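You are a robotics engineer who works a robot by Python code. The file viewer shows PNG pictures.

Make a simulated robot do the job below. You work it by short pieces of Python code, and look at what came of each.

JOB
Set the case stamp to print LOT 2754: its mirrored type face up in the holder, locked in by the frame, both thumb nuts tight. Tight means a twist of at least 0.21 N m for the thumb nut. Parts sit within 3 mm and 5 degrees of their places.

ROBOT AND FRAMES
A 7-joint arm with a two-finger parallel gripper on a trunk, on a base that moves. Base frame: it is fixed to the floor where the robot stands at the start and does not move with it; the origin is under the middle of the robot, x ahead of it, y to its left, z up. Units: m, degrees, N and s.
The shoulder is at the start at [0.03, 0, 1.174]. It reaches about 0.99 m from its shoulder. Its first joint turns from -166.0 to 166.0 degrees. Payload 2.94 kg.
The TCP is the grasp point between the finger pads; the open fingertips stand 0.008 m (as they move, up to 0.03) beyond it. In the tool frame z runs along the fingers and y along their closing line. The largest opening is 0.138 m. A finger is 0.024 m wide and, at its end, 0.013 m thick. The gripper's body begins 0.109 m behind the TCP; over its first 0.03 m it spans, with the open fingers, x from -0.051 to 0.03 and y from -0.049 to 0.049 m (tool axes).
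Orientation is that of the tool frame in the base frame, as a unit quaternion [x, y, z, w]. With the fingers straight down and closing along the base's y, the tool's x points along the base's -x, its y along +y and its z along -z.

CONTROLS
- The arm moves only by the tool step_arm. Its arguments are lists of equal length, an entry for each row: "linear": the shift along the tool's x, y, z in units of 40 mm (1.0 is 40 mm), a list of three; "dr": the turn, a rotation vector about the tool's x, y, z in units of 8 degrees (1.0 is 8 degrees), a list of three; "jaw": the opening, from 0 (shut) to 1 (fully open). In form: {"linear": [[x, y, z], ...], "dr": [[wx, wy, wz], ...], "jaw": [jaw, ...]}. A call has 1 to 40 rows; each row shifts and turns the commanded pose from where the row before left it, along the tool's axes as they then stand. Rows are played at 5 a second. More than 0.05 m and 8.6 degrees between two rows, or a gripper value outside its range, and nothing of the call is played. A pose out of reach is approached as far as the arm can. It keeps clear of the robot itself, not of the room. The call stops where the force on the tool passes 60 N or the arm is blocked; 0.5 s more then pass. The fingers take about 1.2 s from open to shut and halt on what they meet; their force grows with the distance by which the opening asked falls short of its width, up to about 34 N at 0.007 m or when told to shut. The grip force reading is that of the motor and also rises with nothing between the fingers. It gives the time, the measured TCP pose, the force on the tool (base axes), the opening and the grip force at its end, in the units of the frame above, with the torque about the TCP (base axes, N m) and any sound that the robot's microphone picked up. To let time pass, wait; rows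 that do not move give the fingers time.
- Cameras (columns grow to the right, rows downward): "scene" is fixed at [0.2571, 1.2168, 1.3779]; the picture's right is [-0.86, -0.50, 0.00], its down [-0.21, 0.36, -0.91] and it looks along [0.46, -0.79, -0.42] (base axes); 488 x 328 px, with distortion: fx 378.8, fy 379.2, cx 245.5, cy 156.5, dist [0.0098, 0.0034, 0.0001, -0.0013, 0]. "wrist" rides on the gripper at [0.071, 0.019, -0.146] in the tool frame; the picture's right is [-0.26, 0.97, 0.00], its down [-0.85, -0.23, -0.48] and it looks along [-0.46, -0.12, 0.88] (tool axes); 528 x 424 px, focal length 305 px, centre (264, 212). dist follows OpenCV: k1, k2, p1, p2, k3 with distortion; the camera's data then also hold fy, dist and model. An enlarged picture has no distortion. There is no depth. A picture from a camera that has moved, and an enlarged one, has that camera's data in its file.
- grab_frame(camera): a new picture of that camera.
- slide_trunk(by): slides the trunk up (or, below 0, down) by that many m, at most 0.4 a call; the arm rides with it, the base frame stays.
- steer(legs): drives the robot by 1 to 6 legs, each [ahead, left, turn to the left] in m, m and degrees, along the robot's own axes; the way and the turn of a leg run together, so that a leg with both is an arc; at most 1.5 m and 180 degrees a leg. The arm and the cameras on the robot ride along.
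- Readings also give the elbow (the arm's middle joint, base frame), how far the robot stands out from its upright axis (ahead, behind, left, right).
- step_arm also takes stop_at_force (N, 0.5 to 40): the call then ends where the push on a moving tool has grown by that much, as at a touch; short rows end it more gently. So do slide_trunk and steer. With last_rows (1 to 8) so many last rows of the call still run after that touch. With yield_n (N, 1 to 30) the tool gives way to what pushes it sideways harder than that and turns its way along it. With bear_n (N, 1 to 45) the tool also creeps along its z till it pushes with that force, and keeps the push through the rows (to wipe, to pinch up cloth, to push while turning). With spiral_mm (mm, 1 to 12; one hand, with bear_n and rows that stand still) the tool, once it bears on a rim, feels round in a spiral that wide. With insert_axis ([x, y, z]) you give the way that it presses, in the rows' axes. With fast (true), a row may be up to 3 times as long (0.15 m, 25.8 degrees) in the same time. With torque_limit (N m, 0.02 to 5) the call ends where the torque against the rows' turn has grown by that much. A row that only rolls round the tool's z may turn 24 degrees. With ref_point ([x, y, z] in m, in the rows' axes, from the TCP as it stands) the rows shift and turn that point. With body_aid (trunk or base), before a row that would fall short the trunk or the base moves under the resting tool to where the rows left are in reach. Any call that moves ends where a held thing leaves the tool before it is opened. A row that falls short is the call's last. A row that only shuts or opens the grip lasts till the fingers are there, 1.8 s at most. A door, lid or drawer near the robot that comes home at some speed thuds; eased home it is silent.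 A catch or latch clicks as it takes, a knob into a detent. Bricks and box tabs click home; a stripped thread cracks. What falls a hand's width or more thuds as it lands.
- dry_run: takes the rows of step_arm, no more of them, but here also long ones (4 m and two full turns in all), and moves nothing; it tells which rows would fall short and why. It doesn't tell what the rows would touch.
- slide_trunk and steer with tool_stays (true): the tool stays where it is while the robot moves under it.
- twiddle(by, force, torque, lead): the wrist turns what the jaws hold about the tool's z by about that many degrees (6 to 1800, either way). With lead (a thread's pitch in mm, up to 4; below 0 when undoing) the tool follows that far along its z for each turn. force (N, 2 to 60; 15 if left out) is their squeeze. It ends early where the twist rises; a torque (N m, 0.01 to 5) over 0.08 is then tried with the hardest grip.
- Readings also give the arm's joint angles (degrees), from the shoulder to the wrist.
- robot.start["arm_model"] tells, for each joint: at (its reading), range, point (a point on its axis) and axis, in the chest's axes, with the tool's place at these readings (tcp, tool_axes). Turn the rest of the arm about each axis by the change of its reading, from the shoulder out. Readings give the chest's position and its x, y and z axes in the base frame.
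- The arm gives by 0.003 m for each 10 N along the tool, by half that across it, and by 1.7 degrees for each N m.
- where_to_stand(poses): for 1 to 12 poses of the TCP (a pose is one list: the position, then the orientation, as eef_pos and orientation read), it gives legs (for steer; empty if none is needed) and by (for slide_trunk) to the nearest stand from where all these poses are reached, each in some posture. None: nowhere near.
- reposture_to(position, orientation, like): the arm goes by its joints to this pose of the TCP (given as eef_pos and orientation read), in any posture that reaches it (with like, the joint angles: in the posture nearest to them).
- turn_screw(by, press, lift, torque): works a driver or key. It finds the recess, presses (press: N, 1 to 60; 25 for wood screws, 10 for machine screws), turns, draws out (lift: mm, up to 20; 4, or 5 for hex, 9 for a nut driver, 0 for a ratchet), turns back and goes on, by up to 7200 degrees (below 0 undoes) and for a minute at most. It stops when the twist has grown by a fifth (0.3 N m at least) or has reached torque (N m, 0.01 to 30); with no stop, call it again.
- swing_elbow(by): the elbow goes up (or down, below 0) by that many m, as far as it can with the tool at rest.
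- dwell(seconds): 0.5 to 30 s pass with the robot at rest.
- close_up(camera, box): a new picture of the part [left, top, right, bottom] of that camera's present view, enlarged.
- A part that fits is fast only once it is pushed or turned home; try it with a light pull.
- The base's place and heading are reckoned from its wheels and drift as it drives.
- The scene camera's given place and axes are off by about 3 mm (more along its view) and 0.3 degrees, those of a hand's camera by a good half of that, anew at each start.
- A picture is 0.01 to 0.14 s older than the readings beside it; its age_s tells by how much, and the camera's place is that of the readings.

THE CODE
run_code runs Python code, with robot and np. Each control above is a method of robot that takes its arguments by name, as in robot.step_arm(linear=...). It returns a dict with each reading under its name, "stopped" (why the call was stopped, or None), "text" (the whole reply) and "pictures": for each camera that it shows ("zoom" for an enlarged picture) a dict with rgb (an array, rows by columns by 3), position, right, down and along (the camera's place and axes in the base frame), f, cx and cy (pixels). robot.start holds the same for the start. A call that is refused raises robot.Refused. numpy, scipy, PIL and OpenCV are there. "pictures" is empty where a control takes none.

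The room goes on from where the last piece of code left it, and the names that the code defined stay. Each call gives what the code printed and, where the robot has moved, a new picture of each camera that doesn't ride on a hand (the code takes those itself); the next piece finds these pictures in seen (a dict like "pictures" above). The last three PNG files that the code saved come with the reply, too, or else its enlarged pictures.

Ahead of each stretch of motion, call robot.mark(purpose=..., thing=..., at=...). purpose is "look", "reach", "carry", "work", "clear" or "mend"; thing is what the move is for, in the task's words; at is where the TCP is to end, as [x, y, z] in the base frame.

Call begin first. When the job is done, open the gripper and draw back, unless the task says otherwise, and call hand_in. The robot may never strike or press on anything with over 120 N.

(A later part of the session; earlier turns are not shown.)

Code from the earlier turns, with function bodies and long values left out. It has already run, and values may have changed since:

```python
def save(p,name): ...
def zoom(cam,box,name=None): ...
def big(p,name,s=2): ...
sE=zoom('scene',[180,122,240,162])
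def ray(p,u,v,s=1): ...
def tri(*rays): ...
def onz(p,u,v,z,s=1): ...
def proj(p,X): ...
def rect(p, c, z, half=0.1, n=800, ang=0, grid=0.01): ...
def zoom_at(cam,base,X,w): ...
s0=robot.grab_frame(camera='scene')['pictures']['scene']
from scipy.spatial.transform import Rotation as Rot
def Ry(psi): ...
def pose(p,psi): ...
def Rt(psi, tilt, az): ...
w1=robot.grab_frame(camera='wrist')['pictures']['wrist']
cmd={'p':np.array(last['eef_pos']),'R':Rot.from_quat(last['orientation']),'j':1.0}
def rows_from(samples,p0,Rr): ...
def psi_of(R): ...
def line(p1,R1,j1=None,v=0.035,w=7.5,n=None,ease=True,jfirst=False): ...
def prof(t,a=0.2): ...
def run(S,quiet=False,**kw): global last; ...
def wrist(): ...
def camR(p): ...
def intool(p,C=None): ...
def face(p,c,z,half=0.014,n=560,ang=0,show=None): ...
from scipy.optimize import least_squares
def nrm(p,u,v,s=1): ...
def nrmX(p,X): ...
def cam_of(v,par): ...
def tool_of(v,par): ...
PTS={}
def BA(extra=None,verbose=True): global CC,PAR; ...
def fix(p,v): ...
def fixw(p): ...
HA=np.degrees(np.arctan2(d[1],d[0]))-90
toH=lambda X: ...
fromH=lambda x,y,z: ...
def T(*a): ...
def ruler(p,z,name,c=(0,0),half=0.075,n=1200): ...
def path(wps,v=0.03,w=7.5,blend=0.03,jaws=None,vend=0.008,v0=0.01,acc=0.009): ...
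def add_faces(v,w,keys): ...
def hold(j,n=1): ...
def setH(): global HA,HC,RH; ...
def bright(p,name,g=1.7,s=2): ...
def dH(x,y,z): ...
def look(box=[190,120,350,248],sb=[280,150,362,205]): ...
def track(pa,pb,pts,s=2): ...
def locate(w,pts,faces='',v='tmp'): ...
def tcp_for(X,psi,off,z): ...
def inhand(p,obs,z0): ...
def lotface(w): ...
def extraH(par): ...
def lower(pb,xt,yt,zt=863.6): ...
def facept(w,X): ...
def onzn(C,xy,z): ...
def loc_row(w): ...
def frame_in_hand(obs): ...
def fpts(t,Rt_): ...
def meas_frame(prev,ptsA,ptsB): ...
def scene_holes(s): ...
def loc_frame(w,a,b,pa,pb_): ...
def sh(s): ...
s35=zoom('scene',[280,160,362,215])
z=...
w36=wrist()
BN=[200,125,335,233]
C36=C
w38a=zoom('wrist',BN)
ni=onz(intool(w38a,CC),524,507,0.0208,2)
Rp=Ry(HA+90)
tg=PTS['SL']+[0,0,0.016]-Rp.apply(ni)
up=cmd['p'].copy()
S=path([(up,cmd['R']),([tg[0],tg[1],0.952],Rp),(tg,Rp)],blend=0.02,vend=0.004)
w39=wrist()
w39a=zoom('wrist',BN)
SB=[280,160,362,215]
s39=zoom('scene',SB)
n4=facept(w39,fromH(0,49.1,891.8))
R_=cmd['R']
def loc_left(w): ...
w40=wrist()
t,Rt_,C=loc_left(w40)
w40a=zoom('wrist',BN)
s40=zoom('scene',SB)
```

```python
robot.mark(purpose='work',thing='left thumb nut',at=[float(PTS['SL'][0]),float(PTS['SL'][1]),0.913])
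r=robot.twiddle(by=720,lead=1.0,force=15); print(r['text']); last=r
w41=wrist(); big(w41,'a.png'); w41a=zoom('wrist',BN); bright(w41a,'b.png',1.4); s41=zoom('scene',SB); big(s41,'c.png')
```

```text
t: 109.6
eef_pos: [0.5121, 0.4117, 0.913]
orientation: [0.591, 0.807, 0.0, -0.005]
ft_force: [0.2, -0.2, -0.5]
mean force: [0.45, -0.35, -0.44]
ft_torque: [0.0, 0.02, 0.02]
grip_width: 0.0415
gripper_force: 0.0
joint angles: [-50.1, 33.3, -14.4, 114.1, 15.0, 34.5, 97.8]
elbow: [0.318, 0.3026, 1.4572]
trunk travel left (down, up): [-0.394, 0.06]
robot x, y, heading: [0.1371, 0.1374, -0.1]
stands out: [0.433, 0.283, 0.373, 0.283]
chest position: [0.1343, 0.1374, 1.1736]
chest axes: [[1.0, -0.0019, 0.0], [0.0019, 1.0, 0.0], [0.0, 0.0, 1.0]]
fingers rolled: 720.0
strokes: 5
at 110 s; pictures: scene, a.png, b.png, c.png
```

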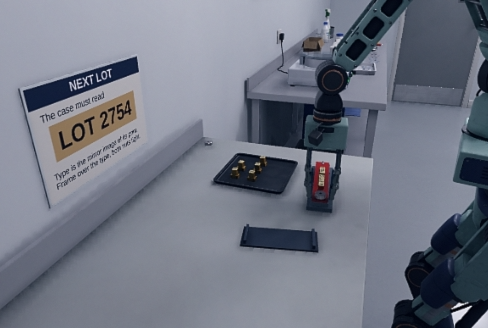

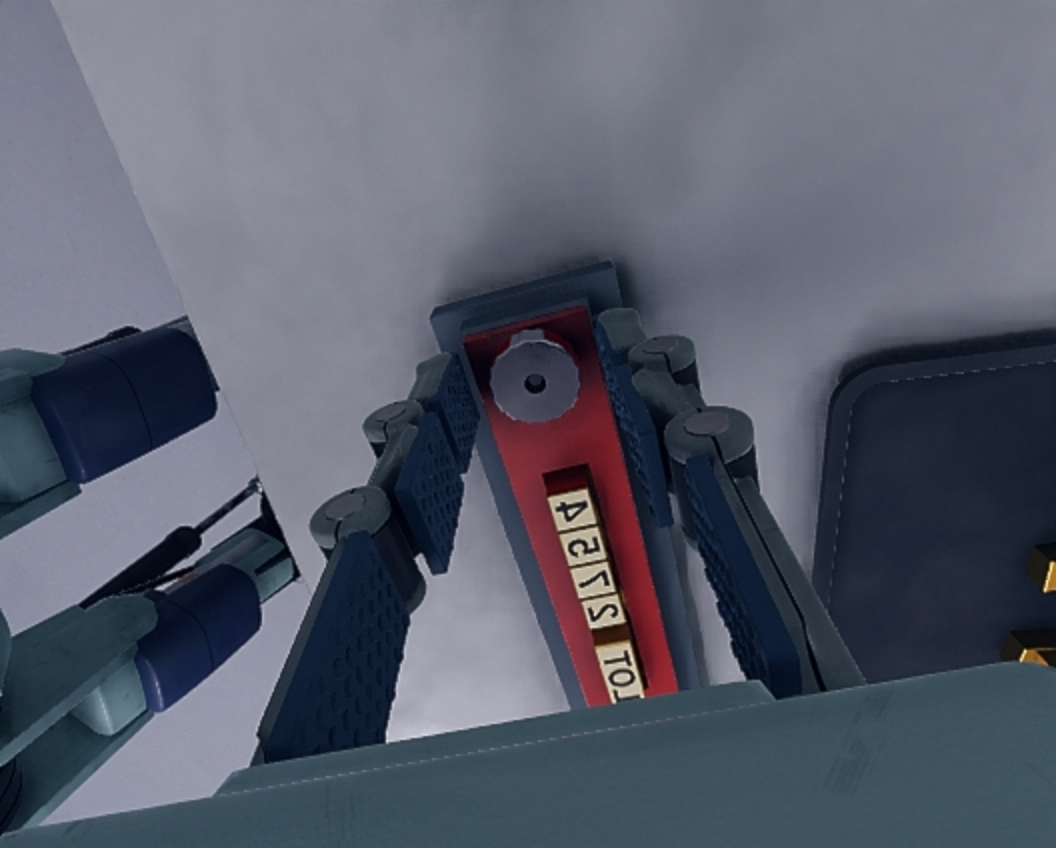

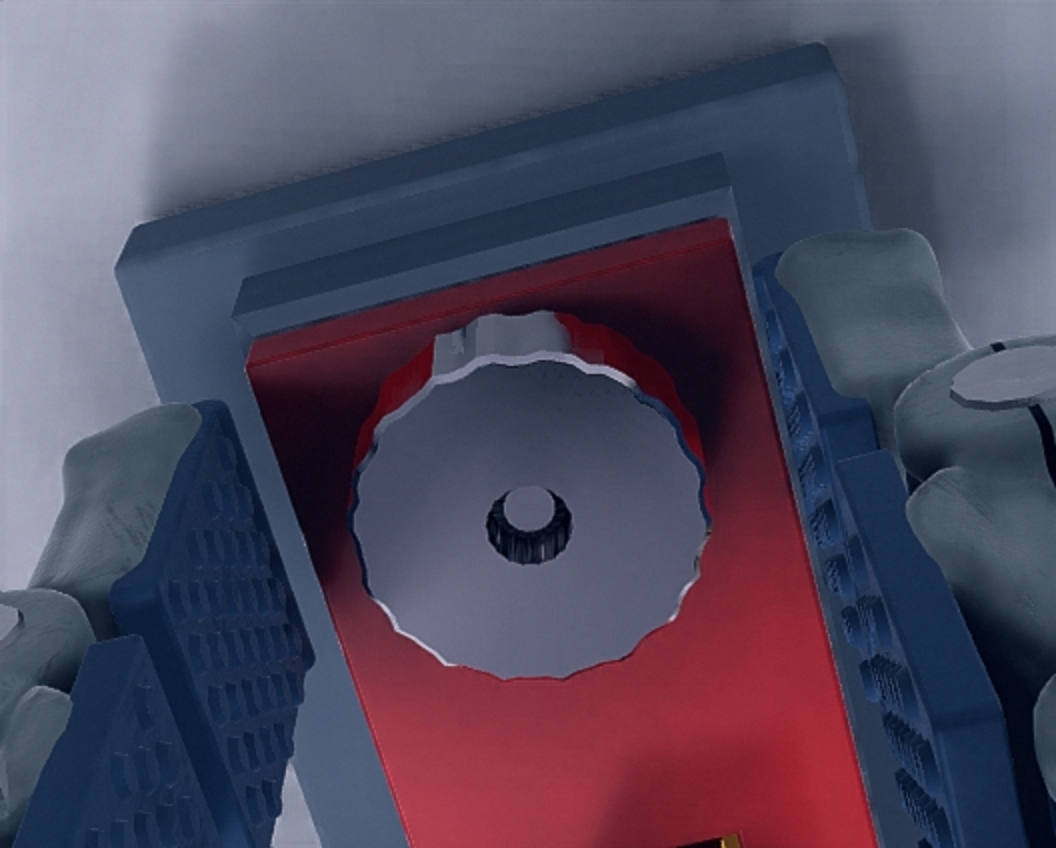

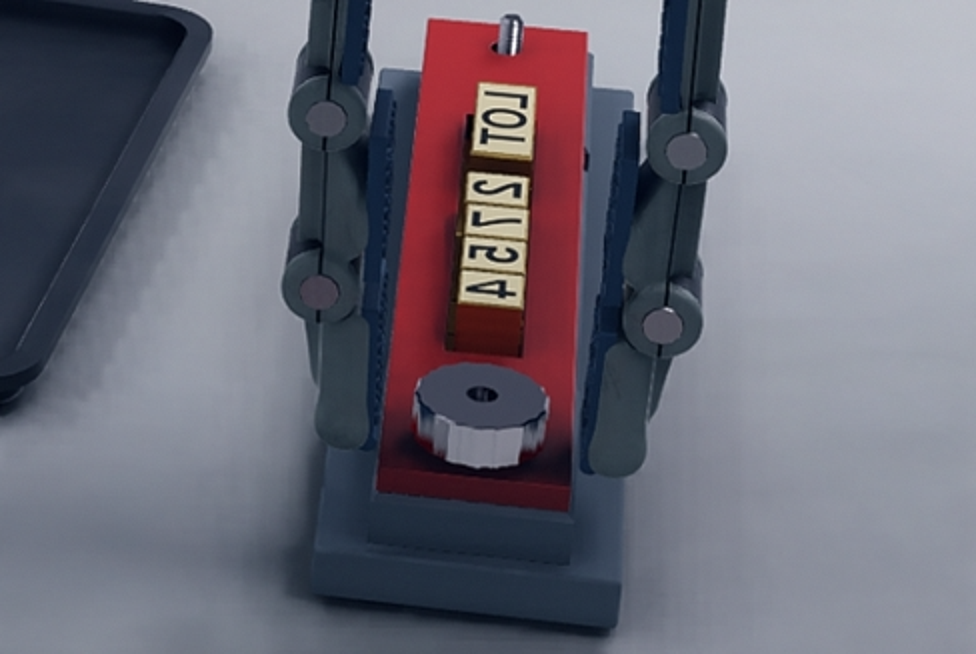

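```python
def sync(r,j=None):
    cmd['p']=np.array(r['eef_pos']); cmd['R']=Rot.from_quat(r['orientation']); cmd['j']=r['grip_width']/0.138 if j is None else j
sync(r)
def nut_z(s,u,v,k):
    X,e=tri(ray(fix(s,'s'),u,v,2),(PTS[k],np.array([0,0,1.]))); return toH(X),e
print(nut_z(s40,482,386,'SL'),nut_z(s41,482,394,'SL'))
e=onz(intool(w41a,CC),529,525,0.0203,2); print(e*1000)
d=cmd['R'].apply([e[0]*0.5,e[1]*0.5,-0.0025])
r=run([(cmd['p']+d,cmd['R'],0.26)],quiet=True)
r=robot.twiddle(by=1800,lead=1.0,force=15,torque=0.3); print(r['text']); last=r
w42=wrist(); big(w42,'a.png'); w42a=zoom('wrist',BN); bright(w42a,'b.png',1.4); s42=zoom('scene',SB); big(s42,'c.png')
```

```text
(array([  0.2,  98. , 894.8]), [0.18, 0.18]) (array([  0.1,  98. , 892.9]), [0.1, 0.1])
[-0.7737  0.1192 20.3   ]
stopped: None | pos [0.5125, 0.412, 0.9163] err mm [0.2 0.7 0.8] rot err [0. 0. 0.] F [-0.4, 0.2, 0.0] T [0.01, -0.02, -0.01] grip 0.0356 0.1
t: 144.3
eef_pos: [0.5118, 0.4114, 0.9145]
orientation: [0.301, 0.954, -0.001, -0.006]
ft_force: [0.0, -0.3, -0.1]
mean force: [0.22, -0.21, 0.15]
ft_torque: [0.0, 0.01, 0.0]
grip_width: 0.0424
gripper_force: 0.0
joint angles: [-44.4, 32.8, -7.6, 113.8, 8.1, 34.3, 66.2]
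elbow: [0.3288, 0.2888, 1.4571]
trunk travel left (down, up): [-0.394, 0.06]
robot x, y, heading: [0.1371, 0.1374, -0.1]
stands out: [0.434, 0.283, 0.356, 0.283]
chest position: [0.1343, 0.1374, 1.1736]
chest axes: [[1.0, -0.0019, 0.0], [0.0019, 1.0, 0.0], [0.0, 0.0, 1.0]]
fingers rolled: 735.0
strokes: 7
stopped: the twist at the wrist rose to the torque asked for
at 144 s; pictures: scene, a.png, b.png, c.png
```

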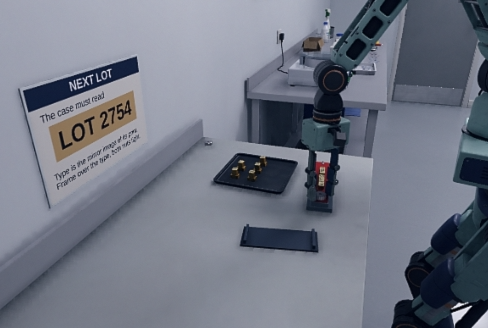

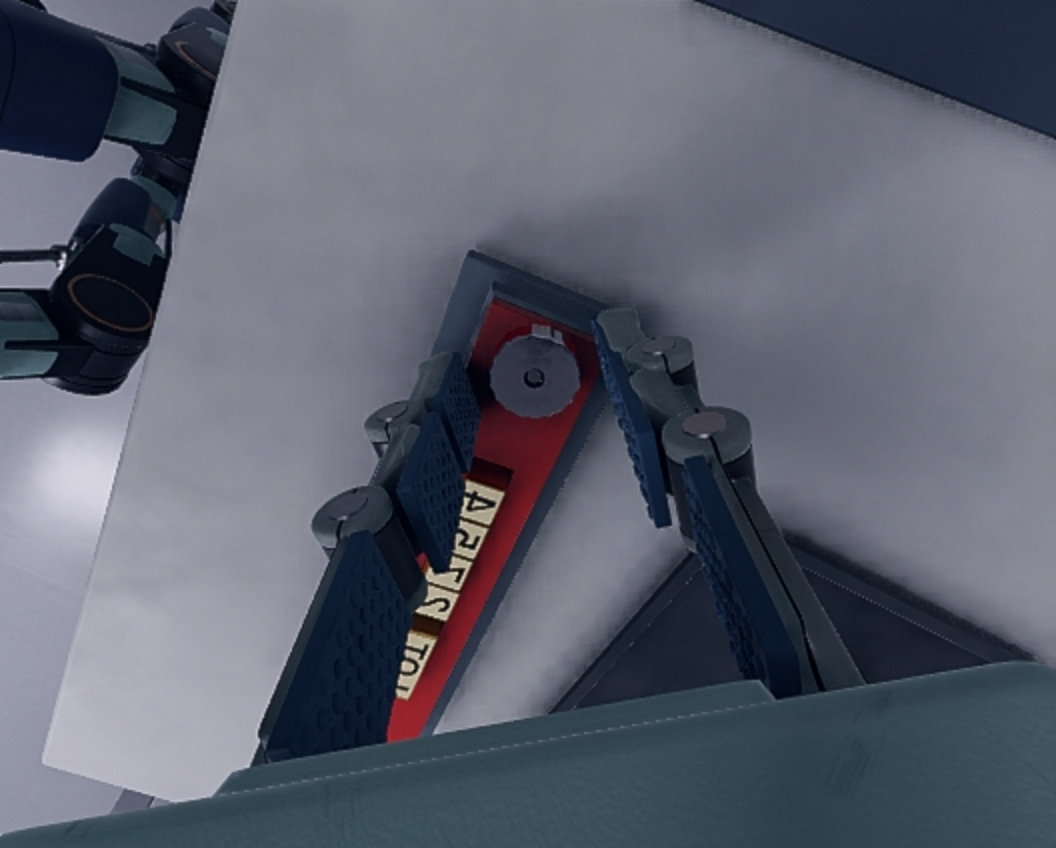

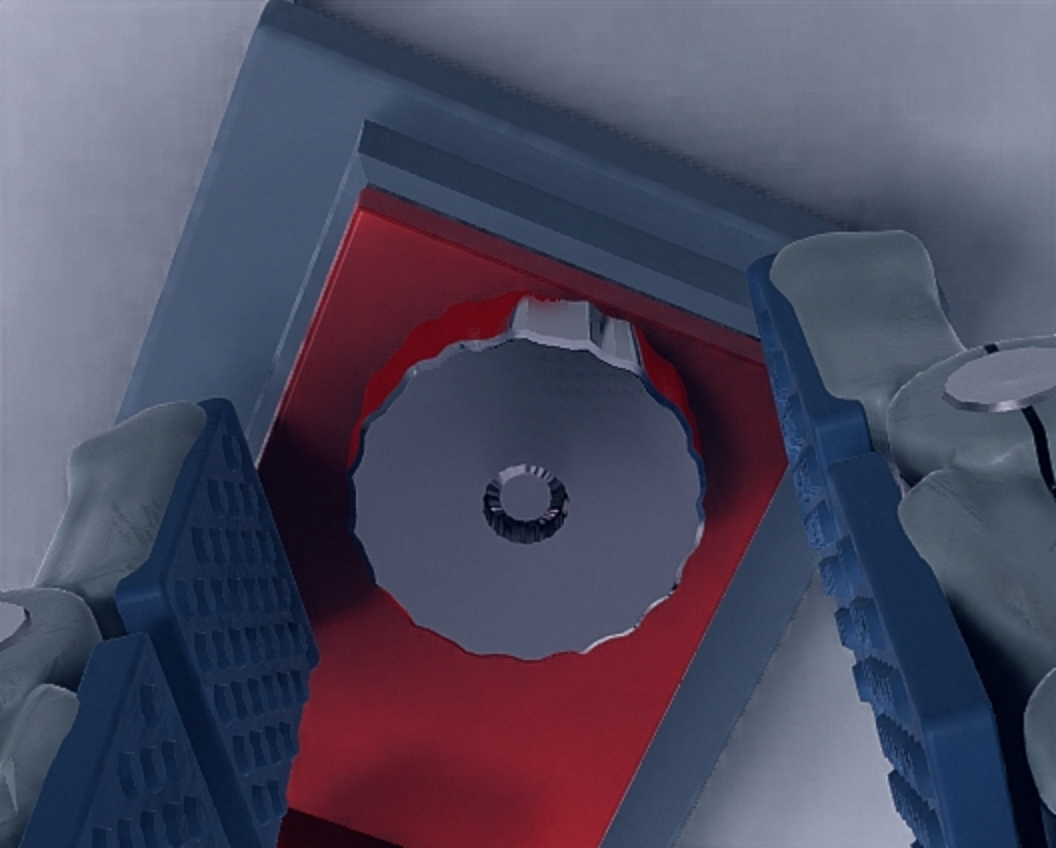

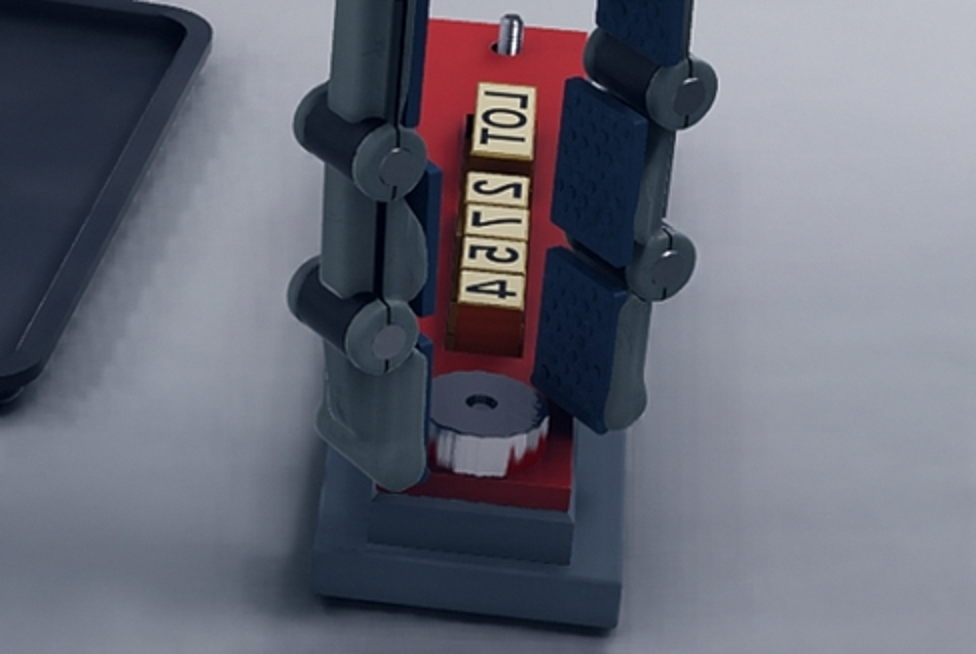

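```python
sync(r)
print('nut top',nut_z(s42,482,402,'SL'))
sf=fix(s41,'s'); q=fixw(w41a)
t,Rt_,C=locate(w41,[(PTS['SL'],nrm(w41a,529,509,2),0.0007)]+[(PTS[k],facept(w41,PTS[k]),0.0007) for k in ('h7','h4','h2')]); q={**w41a,**C}
print('frame corners',T((q,248,370),(sf,571,511)),T((q,730,237),(sf,378,491)))
print('frame hole',nut_z(s35,479,444,'SL'),nut_z(s35,507,48,'SR'))
sf=fix(s42,'s'); d=(sf['position']-PTS['SL']); d[2]=0; d/=np.linalg.norm(d)
for z in (0.880,0.881,0.891): print(z,(proj(sf,np.array([*PTS['SL'][:2],z])+0.0139*d)+.5)*2-.5)
z=zoom('scene',[305,183,335,203]); big(z,'a.png')
for tl in (0,4,8,10,12,15):
  for az in (35,):
    for ps in (35,100):
        rr=robot.where_to_stand(poses=[[0.9993,0.209,0.882,*map(float,Rt(ps,tl,az).as_quat())]]); print(tl,az,ps,rr['legs'],rr['by'])
```

```text
nut top (array([  0.,  98., 891.]), [0.03, 0.03])
Traceback (most recent call last):
  File "code65", line 5, in <module>
    t,Rt_,C=locate(w41,[(PTS['SL'],nrm(w41a,529,509,2),0.0007)]+[(PTS[k],facept(w41,PTS[k]),0.0007) for k in ('h7','h4','h2')]); q={**w41a,**C}
                                                                         ~~~~~~^^^^^^^^^^^^
  File "code42", line 10, in facept
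    zf=fixw(zoom_at('wrist',fixw(w),X,88)); f=face(zf,X,X[2],half=0.009); f=face(zf,f[0],X[2],half=0.008); print('face',toH(f[0]),round(f[1],1),f[2].round(1)); return nrmX(zf,f[0])
                                              ~~~~^^^^^^^^^^^^^^^^^^^^^^
  File "code14", line 20, in face
    c0=max(cs,key=lambda c_:cv2.contourArea(c_)/(1+(np.linalg.norm(c_.mean(0)[0]-n/2)/(n/4))**4))[:,0,:].astype(float)
       ~~~^^^^^^^^^^^^^^^^^^^^^^^^^^^^^^^^^^^^^^^^^^^^^^^^^^^^^^^^^^^^^^^^^^^^^^^^^^^^^^^^^^^^^^^
ValueError: max() iterable argument is empty
at 144 s; pictures: 347_zoom.png
```

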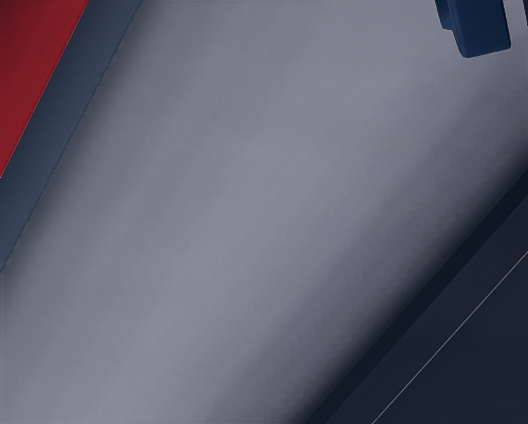

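```python
sf=fix(s41,'s')
t,Rt_,C=locate(w41,[(PTS['SL'],nrm(w41a,529,509,2),0.0007),(PTS['h4'],nrm(w41,573,508,2),0.002),(PTS['h2'],nrm(w41,602,613,2),0.002)]); q={**w41a,**C}
print('frame corners',T((q,248,370),(sf,571,511)),T((q,730,237),(sf,378,491)))
print('frame hole',nut_z(s35,479,444,'SL'),nut_z(s35,507,48,'SR'))
sf=fix(s42,'s'); d=(sf['position']-PTS['SL']); d[2]=0; d/=np.linalg.norm(d)
for z in (0.880,0.881,0.891): print(z,(proj(sf,np.array([*PTS['SL'][:2],z])+0.0139*d)+.5)*2-.5)
z=zoom('scene',[305,183,335,203]); big(z,'a.png')
for tl in (0,4,8,10,12,15):
  for az in (35,):
    for ps in (35,100):
        rr=robot.where_to_stand(poses=[[0.9993,0.209,0.882,*map(float,Rt(ps,tl,az).as_quat())]]); print(tl,az,ps,rr['legs'],rr['by'])
```

```text
locate res [-0.6 -0.3 -0.5  2.1  1.4 -1.2 -1.8 -0.   0.2 -0.   0.7 -0. ]
frame corners (array([-20.5, 109.8, 874. ]), [0.42, 0.42]) (array([ 20. , 110.3, 873.9]), [0.18, 0.18])
frame hole (array([ -0.1,  98. , 880.7]), [0.07, 0.07]) (array([  0.3, -98. , 880.6]), [0.34, 0.34])
0.88 [474.9663 480.464 ]
0.881 [475.3483 476.3607]
0.891 [479.1873 435.1255]
0 35 35 None None
0 35 100 None None
4 35 35 [[0.3, -0.375, 0.0], [0.0, 0.0, 15.0]] 0.0
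4 35 100 [[0.3, -0.375, 0.0], [0.0, 0.0, 15.0]] 0.0
8 35 35 [[0.3, -0.375, 0.0]] 0.0
8 35 100 [[0.3, -0.375, 0.0]] 0.0
10 35 35 [[0.3, -0.375, 0.0]] 0.0
10 35 100 [[0.3, -0.375, 0.0]] 0.0
12 35 35 [[0.3, -0.375, 0.0]] 0.0
12 35 100 [[0.3, -0.375, 0.0]] 0.0
15 35 35 [[0.3, -0.375, 0.0]] 0.0
15 35 100 [[0.3, -0.375, 0.0]] 0.0
at 144 s; pictures: scene, a.png
```

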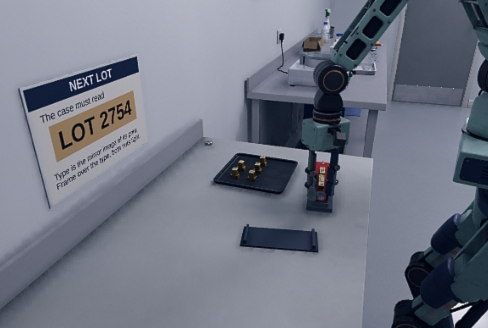

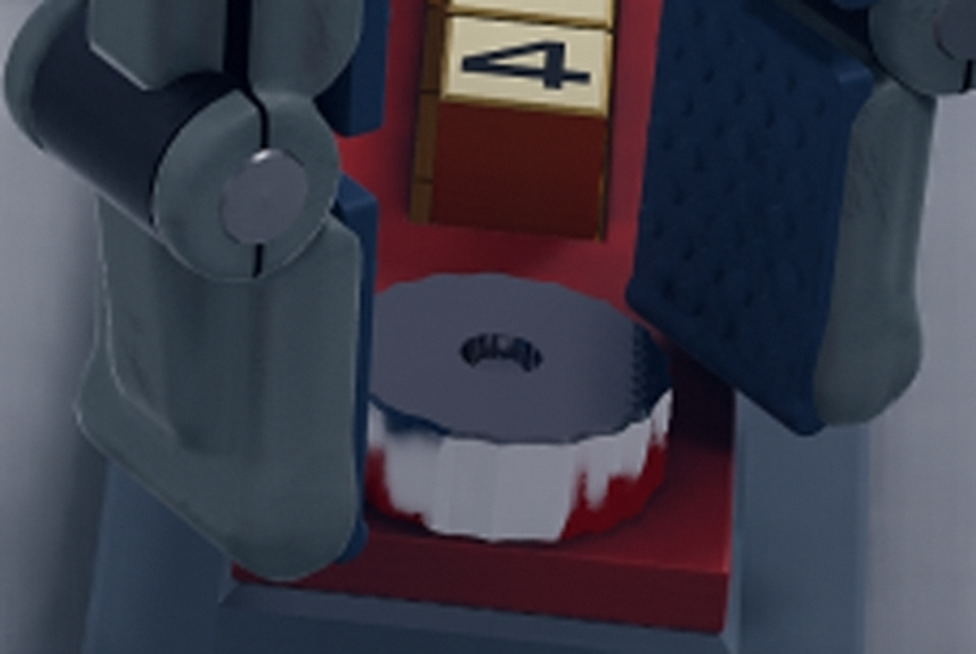

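```python
shp=np.array(last['chest position'])+[0.03,0,0]
for D in (0.67,0.68,0.69,0.70,0.708):
    a=np.radians(25); p=shp+D*np.array([np.cos(a),np.sin(a),0]); p[2]=0.882
    S=path([(cmd['p']+[0,0,0.05],cmd['R']),(p+[0,0,0.06],Ry(20)),(p,Ry(20))])
    print(D,robot.dry_run(**rows_from(S,cmd['p'],cmd['R']))['text'])
big(zoom('scene',[380,60,488,328]),'a.png'); big(zoom('wrist',[0,0,180,250]),'b.png')
```

```text
0.67 every row is in reach
0.68 every row is in reach
0.69 every row is in reach
0.7 every row is in reach
0.708 every row is in reach
at 144 s; pictures: scene, a.png, b.png
```

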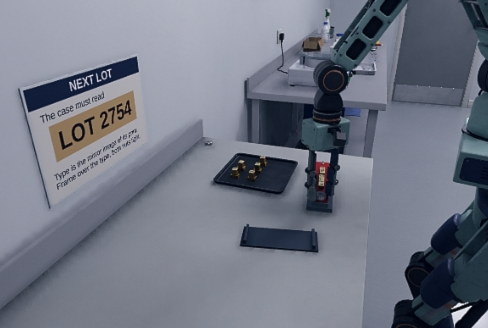

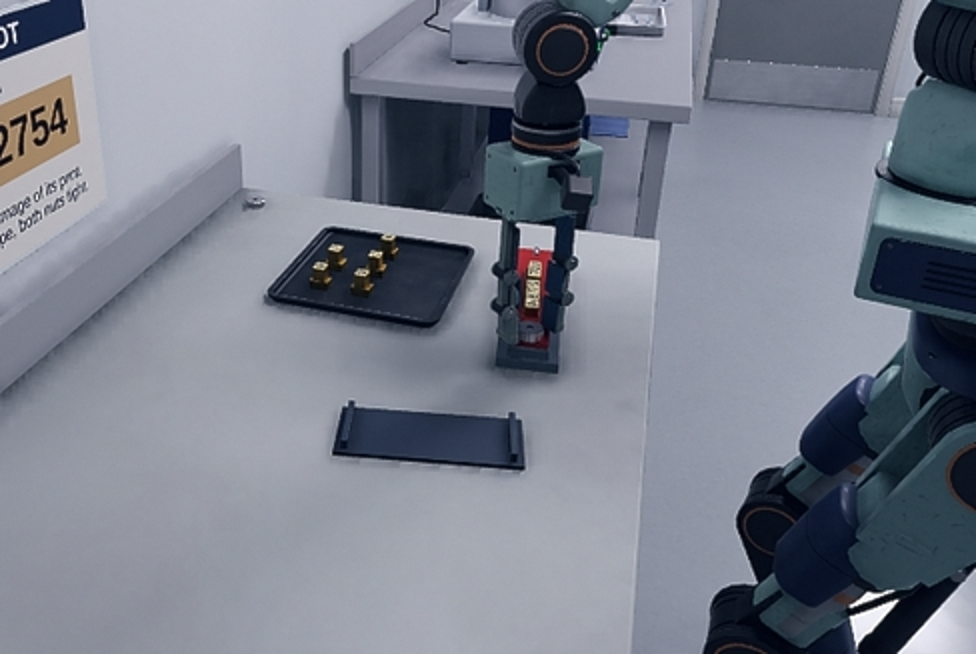

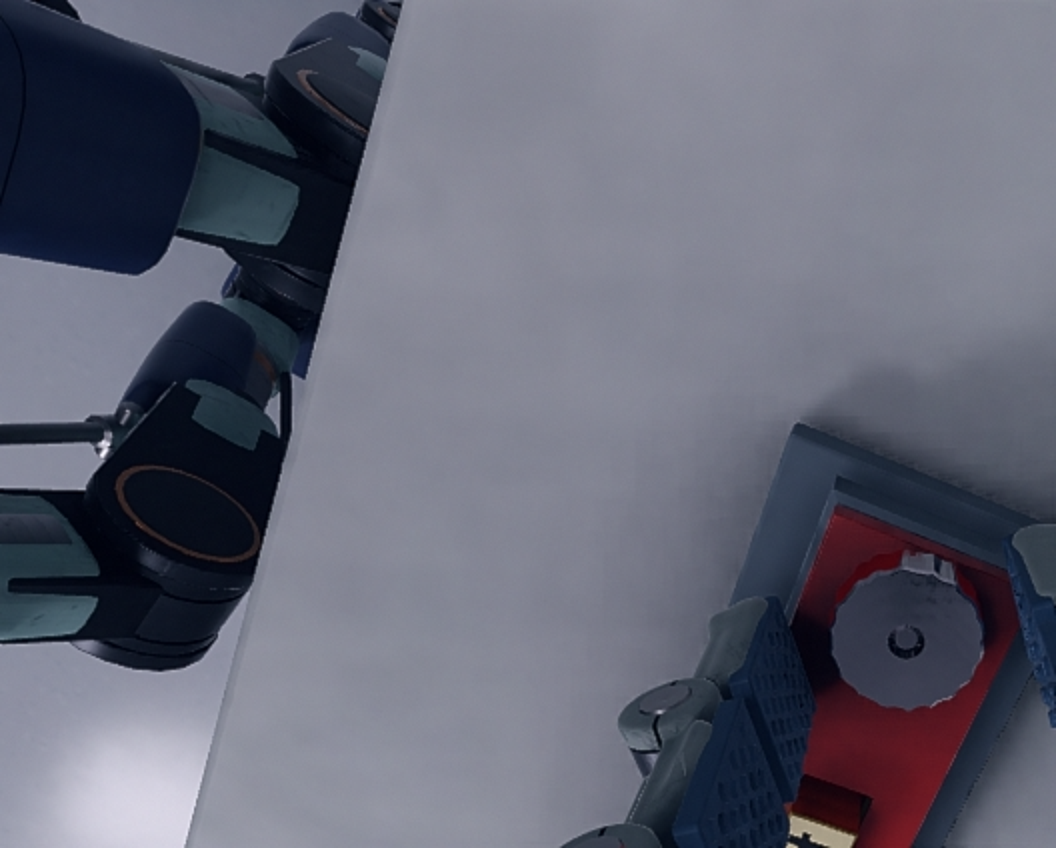

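```python
nn=np.array([np.cos(np.radians(12.2)),np.sin(np.radians(12.2)),0]); ll=np.array([-nn[1],nn[0],0])
q={**w36,**C36}; sE_=fix(sE,'s'); s0_=fix(s0,'s'); w1_=fix(w1,'w1')
print('nut',PTS['N2']@nn,PTS['N2']@ll)
print('upstand foot',[(round(onz(sE_,u,v,0.849,2)@nn,4),round(onz(sE_,u,v,0.849,2)@ll,4)) for u,v in [(376,243),(2,560)]],[round(onz(w1_,u,v,0.849,2)@nn,4) for u,v in [(765,680),(893,633)]])
print('skirting',[round(onz(q,u,v,0,2)@nn,4) for u,v in [(178,195),(122,42)]])
X=onz(sE_,376,243,0.849,2); print('upstand top',tri(ray(s0_,405,240,2),(X,np.array([0,0,1.]))))
for u,v in [(38,177),(274,110),(100,415),(295,283)]:
    o,d=ray(s0_,u,v,2); print('sign corner on n=1.09',o+d*(1.09-o@nn)/(d@nn))
big(zoom('scene',[120,80,260,174]),'a.png')
```

```text
nut 1.0208951048322352 -0.006860262058471438
upstand foot [(np.float64(1.0676), np.float64(-0.0662)), (np.float64(1.0704), np.float64(0.1166))] [np.float64(1.0832), np.float64(1.0737)]
skirting [np.float64(1.0858), np.float64(1.0735)]
upstand top (array([1.0574, 0.1609, 0.9162]), [0.09, 0.09])
sign corner on n=1.09 [0.9305 0.8541 1.2074]
sign corner on n=1.09 [1.009  0.4912 1.2034]
sign corner on n=1.09 [0.9306 0.8536 0.9624]
sign corner on n=1.09 [1.009  0.4909 0.96  ]
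at 144 s; pictures: a.png
```

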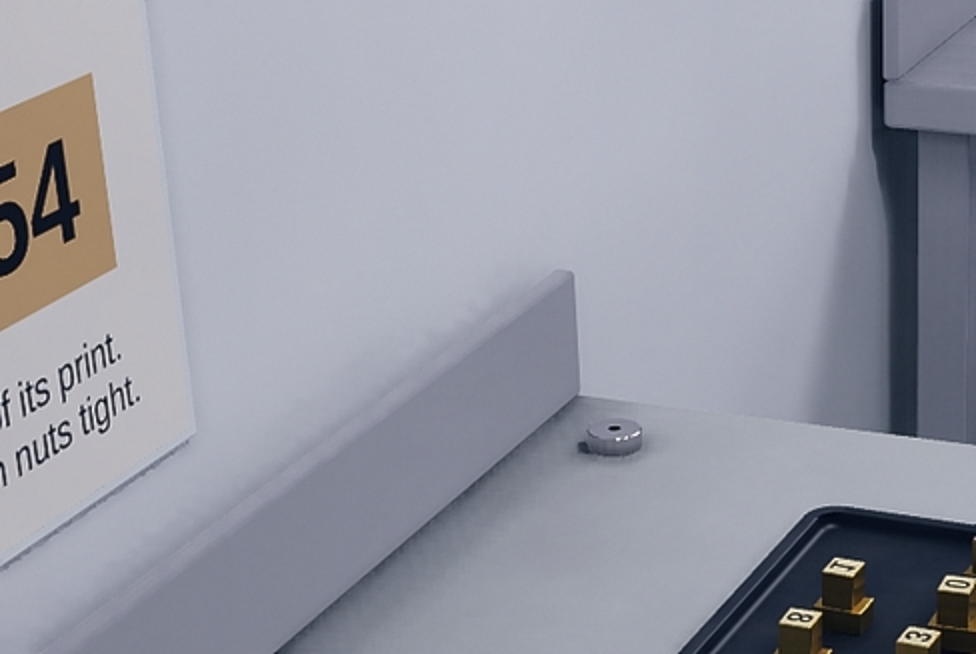

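```python
up=cmd['p'].copy(); up[2]=0.985
robot.mark(purpose='clear',thing='left thumb nut',at=up.tolist())
r=run(path([(cmd['p']+[0,0,0.015],cmd['R']),(up,Ry(-3))],blend=0.005,vend=0.012,w=8.3),quiet=True)
s43=zoom('scene',SB); big(s43,'b.png')
robot.mark(purpose='reach',thing='far thumb nut',at=[0.9993,0.209,0.882])
r=robot.steer(legs=[[0.035,-0.39,15]]); last=r; print(r['text'])
w43=wrist(); big(w43,'a.png'); big(zoom('scene',[300,40,488,328]),'c.png')
```

```text
stopped: None | pos [0.5118, 0.4113, 0.9832] err mm [ 0.  -0.1 -1.8] rot err [-0.24 -0.22  0.02] F [0.0, 0.6, 0.4] T [0.01, 0.0, 0.0] grip 0.0424 0.1
t: 149.8
eef_pos: [0.5114, 0.1157, 0.9834]
orientation: [-0.111, 0.994, -0.001, 0.002]
ft_force: [-0.6, -0.3, -0.4]
ft_torque: [-0.02, -0.02, 0.0]
grip_width: 0.0424
gripper_force: 0.0
joint angles: [-39.8, 24.3, -1.4, 112.5, 0.4, 43.2, 41.3]
elbow: [0.3551, -0.097, 1.4892]
trunk travel left (down, up): [-0.394, 0.06]
robot x, y, heading: [0.2192, -0.2565, 15.7]
stands out: [0.43, 0.283, 0.33, 0.283]
chest position: [0.2229, -0.252, 1.1749]
chest axes: [[0.9627, 0.2706, 0.0001], [-0.2706, 0.9627, -0.0002], [-0.0001, 0.0002, 1.0]]
at 150 s; pictures: scene, b.png, a.png, c.png
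```

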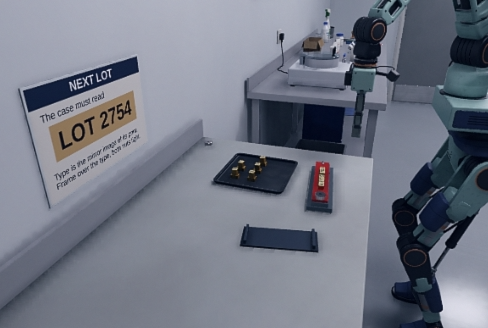

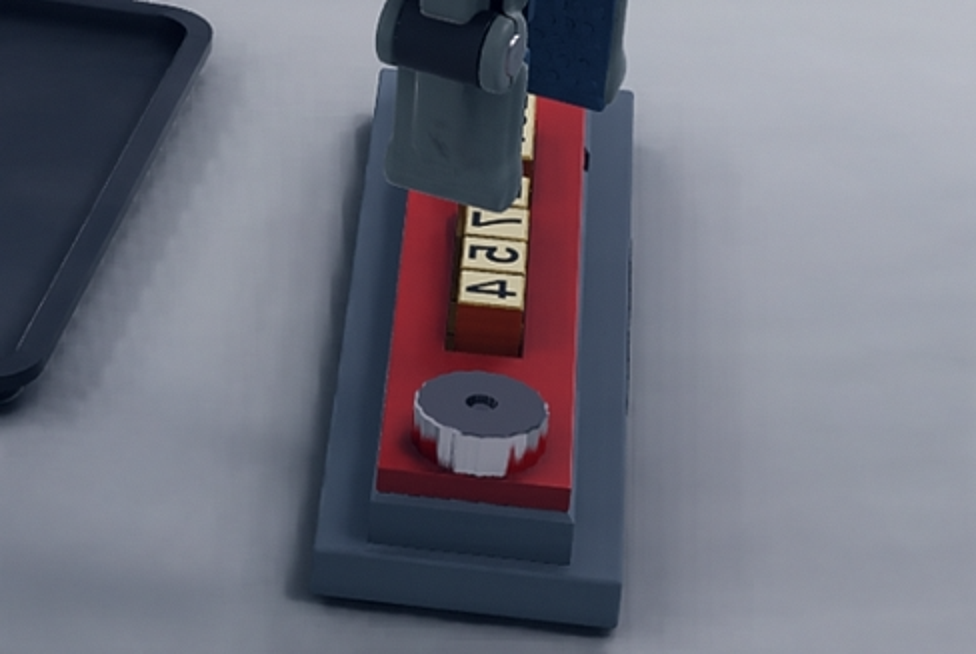

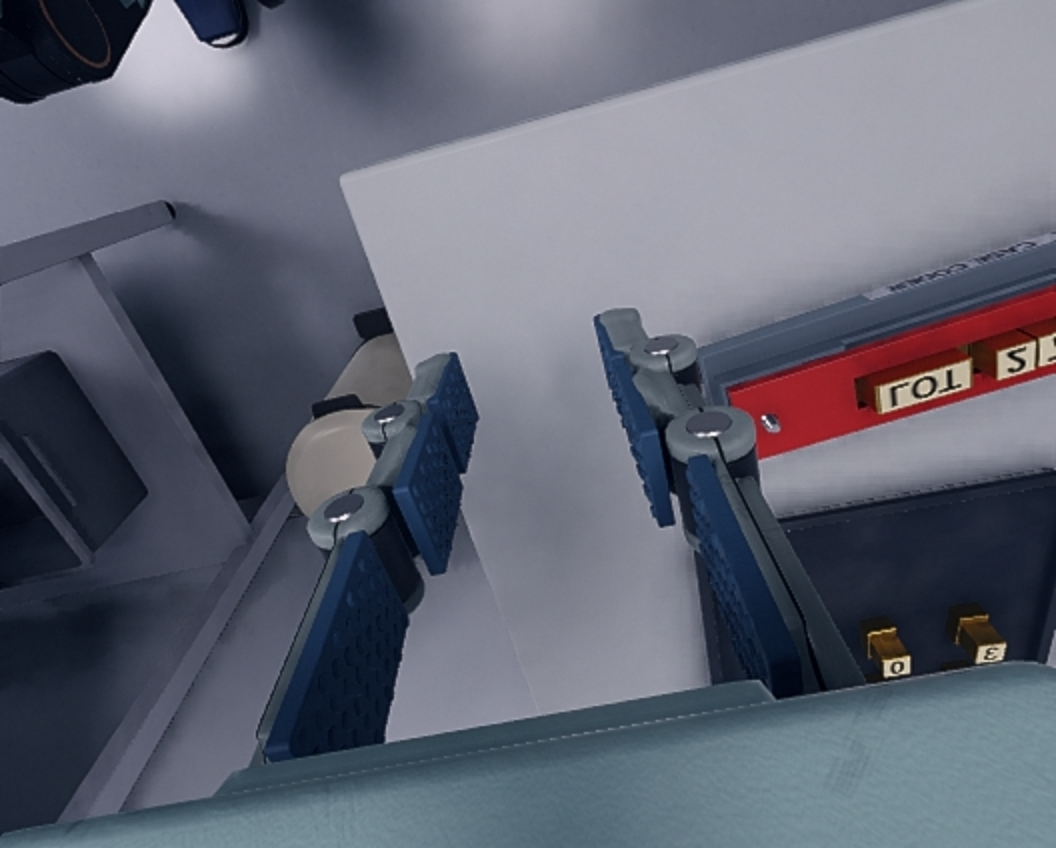

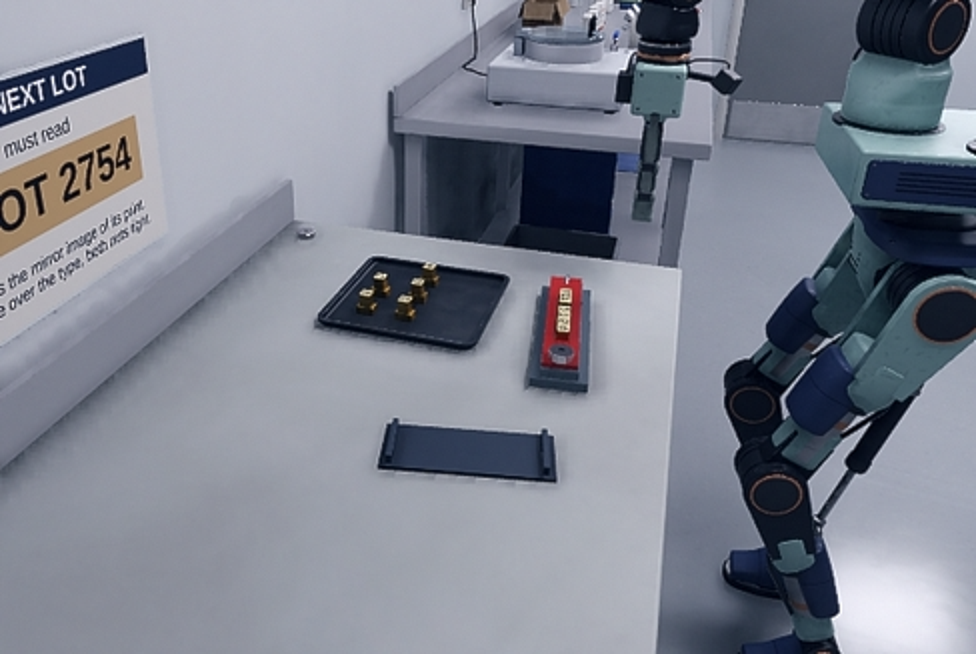

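```python
OD=np.zeros(3)  # world = Rz(OD[2]) (odom - c) + c + OD[:2]
c_=np.array([0.7,0.2,0])
def o2w(X,od=None):
    od=OD if od is None else od; return Rot.from_euler('z',od[2]).apply(np.array(X,float)-c_)+c_+[od[0],od[1],0]
def w2o(X): return Rot.from_euler('z',-OD[2]).apply(np.array(X,float)-c_-[OD[0],OD[1],0])+c_
def picw(p,od=None):
    od=OD if od is None else od; Ro=Rot.from_euler('z',od[2]); return {**p,'position':o2w(p['position'],od),**{k:Ro.apply(p[k]) for k in ('right','down','along')}}
def fit_od(w,pts):
    global OD
    def res(od):
        q=picw(fixw(w),od); return np.r_[np.concatenate([(nrmX(q,X)-xy)/s for X,xy,s in pts]),(od[2]-OD[2])/0.006]
    s=least_squares(res,OD,x_scale=0.001); OD=s.x; print('OD',OD[:2]*1000,np.degrees(OD[2]),s.fun.round(1))
fit_od(w43,[(PTS['SR'],nrm(w43,774,427,2),0.003),(PTS['LC'],nrm(w43,923,386,2),0.002),(PTS['h2'],nrm(w43,1016,359,2),0.002),(PTS['0'],nrm(w43,896,666,2),0.002),(PTS['3'],nrm(w43,990,653,2),0.002)])
q=picw(fixw(w43)); B=o2w([*last['robot x, y, heading'][:2],0]); print('base',B,o2w(last['chest position']))
for nm,X in dict(corner=onz(q,341,178,0.849,2),pedal=onz(q,354,316,0.03,2),leg2=onz(q,175,212,0,2)).items(): print(nm,X,round(X@nn,3),round(X@ll,3))
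Tg=np.array([0.440,-0.238,0]); print('target',Tg@nn,Tg@ll)
```

```text
OD [0.2939 4.2698] 0.017332030898465346 [-0.3 -0.1  0.3 -0.3 -0.2 -0.1  0.2  0.8  0.   0.1  0.1]
base [ 0.2196 -0.2524  0.    ] [ 0.2233 -0.2479  1.1749]
corner [0.4634 0.0392 0.849 ] 0.461 -0.06
pedal [ 0.7867 -0.2255  0.03  ] 0.721 -0.387
leg2 [ 0.5921 -0.5179  0.    ] 0.469 -0.631
target 0.37976769192949966 -0.3256078932804618
at 150 s; pictures: none, as the robot has not moved
```

```python
r=robot.steer(legs=[[0.213,-0.048,0]]); last=r; print(r['text'])
w44=wrist(); big(w44,'a.png'); sync(r,0.31)
pts=[]
for k in '018':
    try:
        zf=picw(fixw(zoom_at('wrist',picw(fixw(w44)),PTS[k],100))); f=face(zf,PTS[k],PTS[k][2]); f=face(zf,f[0],PTS[k][2]); print(k,f[0]-PTS[k],f[2])
        if np.all(np.abs(f[2]-13.6)<1.2): pts.append((PTS[k],nrmX(zf,f[0]),0.001))
    except Exception as e: print(k,e)
if pts: fit_od(w44,pts)
g=w2o(PTS['N2']); g[2]=0.882; hv=g-0.025*nn; hv[2]=0.915
S=path([(hv,Ry(12.2))],vend=0.005); print(robot.dry_run(**rows_from(S+[(g,Ry(12.2),0.31)],cmd['p'],cmd['R']))['text'])
print(np.linalg.norm((g-np.array(r['chest position'])-0.03*np.array(r['chest axes'][0]))[:2]))
```

```text
t: 151.7
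eef_pos: [0.7327, 0.128, 0.983]
orientation: [-0.111, 0.994, -0.001, 0.002]
ft_force: [-0.3, 0.0, -0.1]
ft_torque: [-0.04, -0.01, -0.01]
grip_width: 0.0424
gripper_force: 0.0
joint angles: [-39.9, 24.4, -1.4, 112.5, 0.4, 43.2, 41.3]
elbow: [0.5771, -0.0857, 1.487]
trunk travel left (down, up): [-0.394, 0.06]
robot x, y, heading: [0.444, -0.2422, 15.6]
stands out: [0.43, 0.283, 0.33, 0.283]
chest position: [0.4443, -0.2394, 1.1739]
chest axes: [[0.9625, 0.2712, -0.0002], [-0.2712, 0.9625, 0.0], [0.0002, 0.0001, 1.0]]
0 [0.0035 0.0002 0.    ] [13.9642 12.9897 13.9592 12.9802]
1 [0.0034 0.     0.    ] [13.9586 13.0014 13.9628 12.9799]
8 max() iterable argument is empty
OD [-3.0483  4.0716] 0.07833309881863572 [-0.2 -0.2  0.2  0.2  0.2]
every row is in reach
0.6855315108153393
at 152 s; pictures: scene, a.png
```

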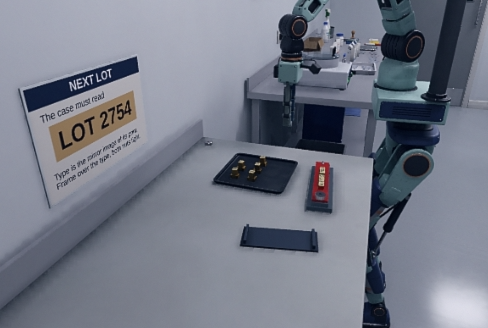

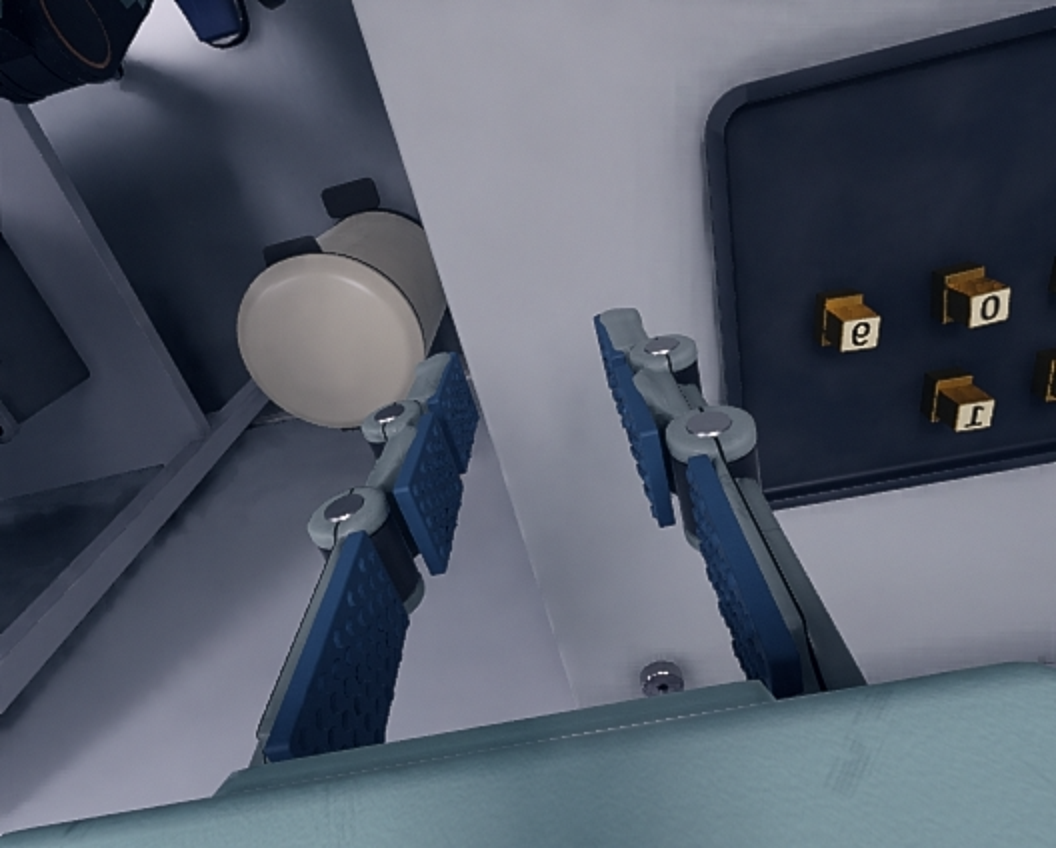

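```python
robot.mark(purpose='reach',thing='far thumb nut',at=g.tolist())
r=run(S)
w45=wrist(); big(w45,'a.png'); w45a=zoom('wrist',[190,140,350,268]); big(w45a,'b.png'); s45=zoom('scene',[110,0,340,160]); big(s45,'c.png')
```

```text
stopped: None | pos [0.9791, 0.1991, 0.9155] err mm [ 1.2 -0.2  0.5] rot err [-0.33 -0.15 -0.03] F [-0.5, -0.4, -0.7] T [0.05, 0.04, -0.01] grip 0.0424 0.1
t: 154.5
eef_pos: [0.9791, 0.1991, 0.9155]
orientation: [-0.106, 0.994, -0.003, 0.001]
ft_force: [-0.5, -0.4, -0.7]
ft_torque: [0.05, 0.04, -0.01]
grip_width: 0.0424
gripper_force: 0.1
joint angles: [-25.6, 62.3, -1.7, 53.9, 1.4, 63.8, 27.7]
elbow: [0.7246, -0.011, 1.3126]
joints allow a turn about the tool's z of: [160.0, -220.0]
trunk travel left (down, up): [-0.394, 0.06]
robot x, y, heading: [0.4473, -0.2396, 15.7]
stands out: [0.684, 0.283, 0.328, 0.283]
chest position: [0.4443, -0.2397, 1.174]
chest axes: [[0.9625, 0.2712, -0.0001], [-0.2712, 0.9625, 0.0], [0.0001, 0.0, 1.0]]
at 154 s; pictures: scene, a.png, b.png, c.png
```

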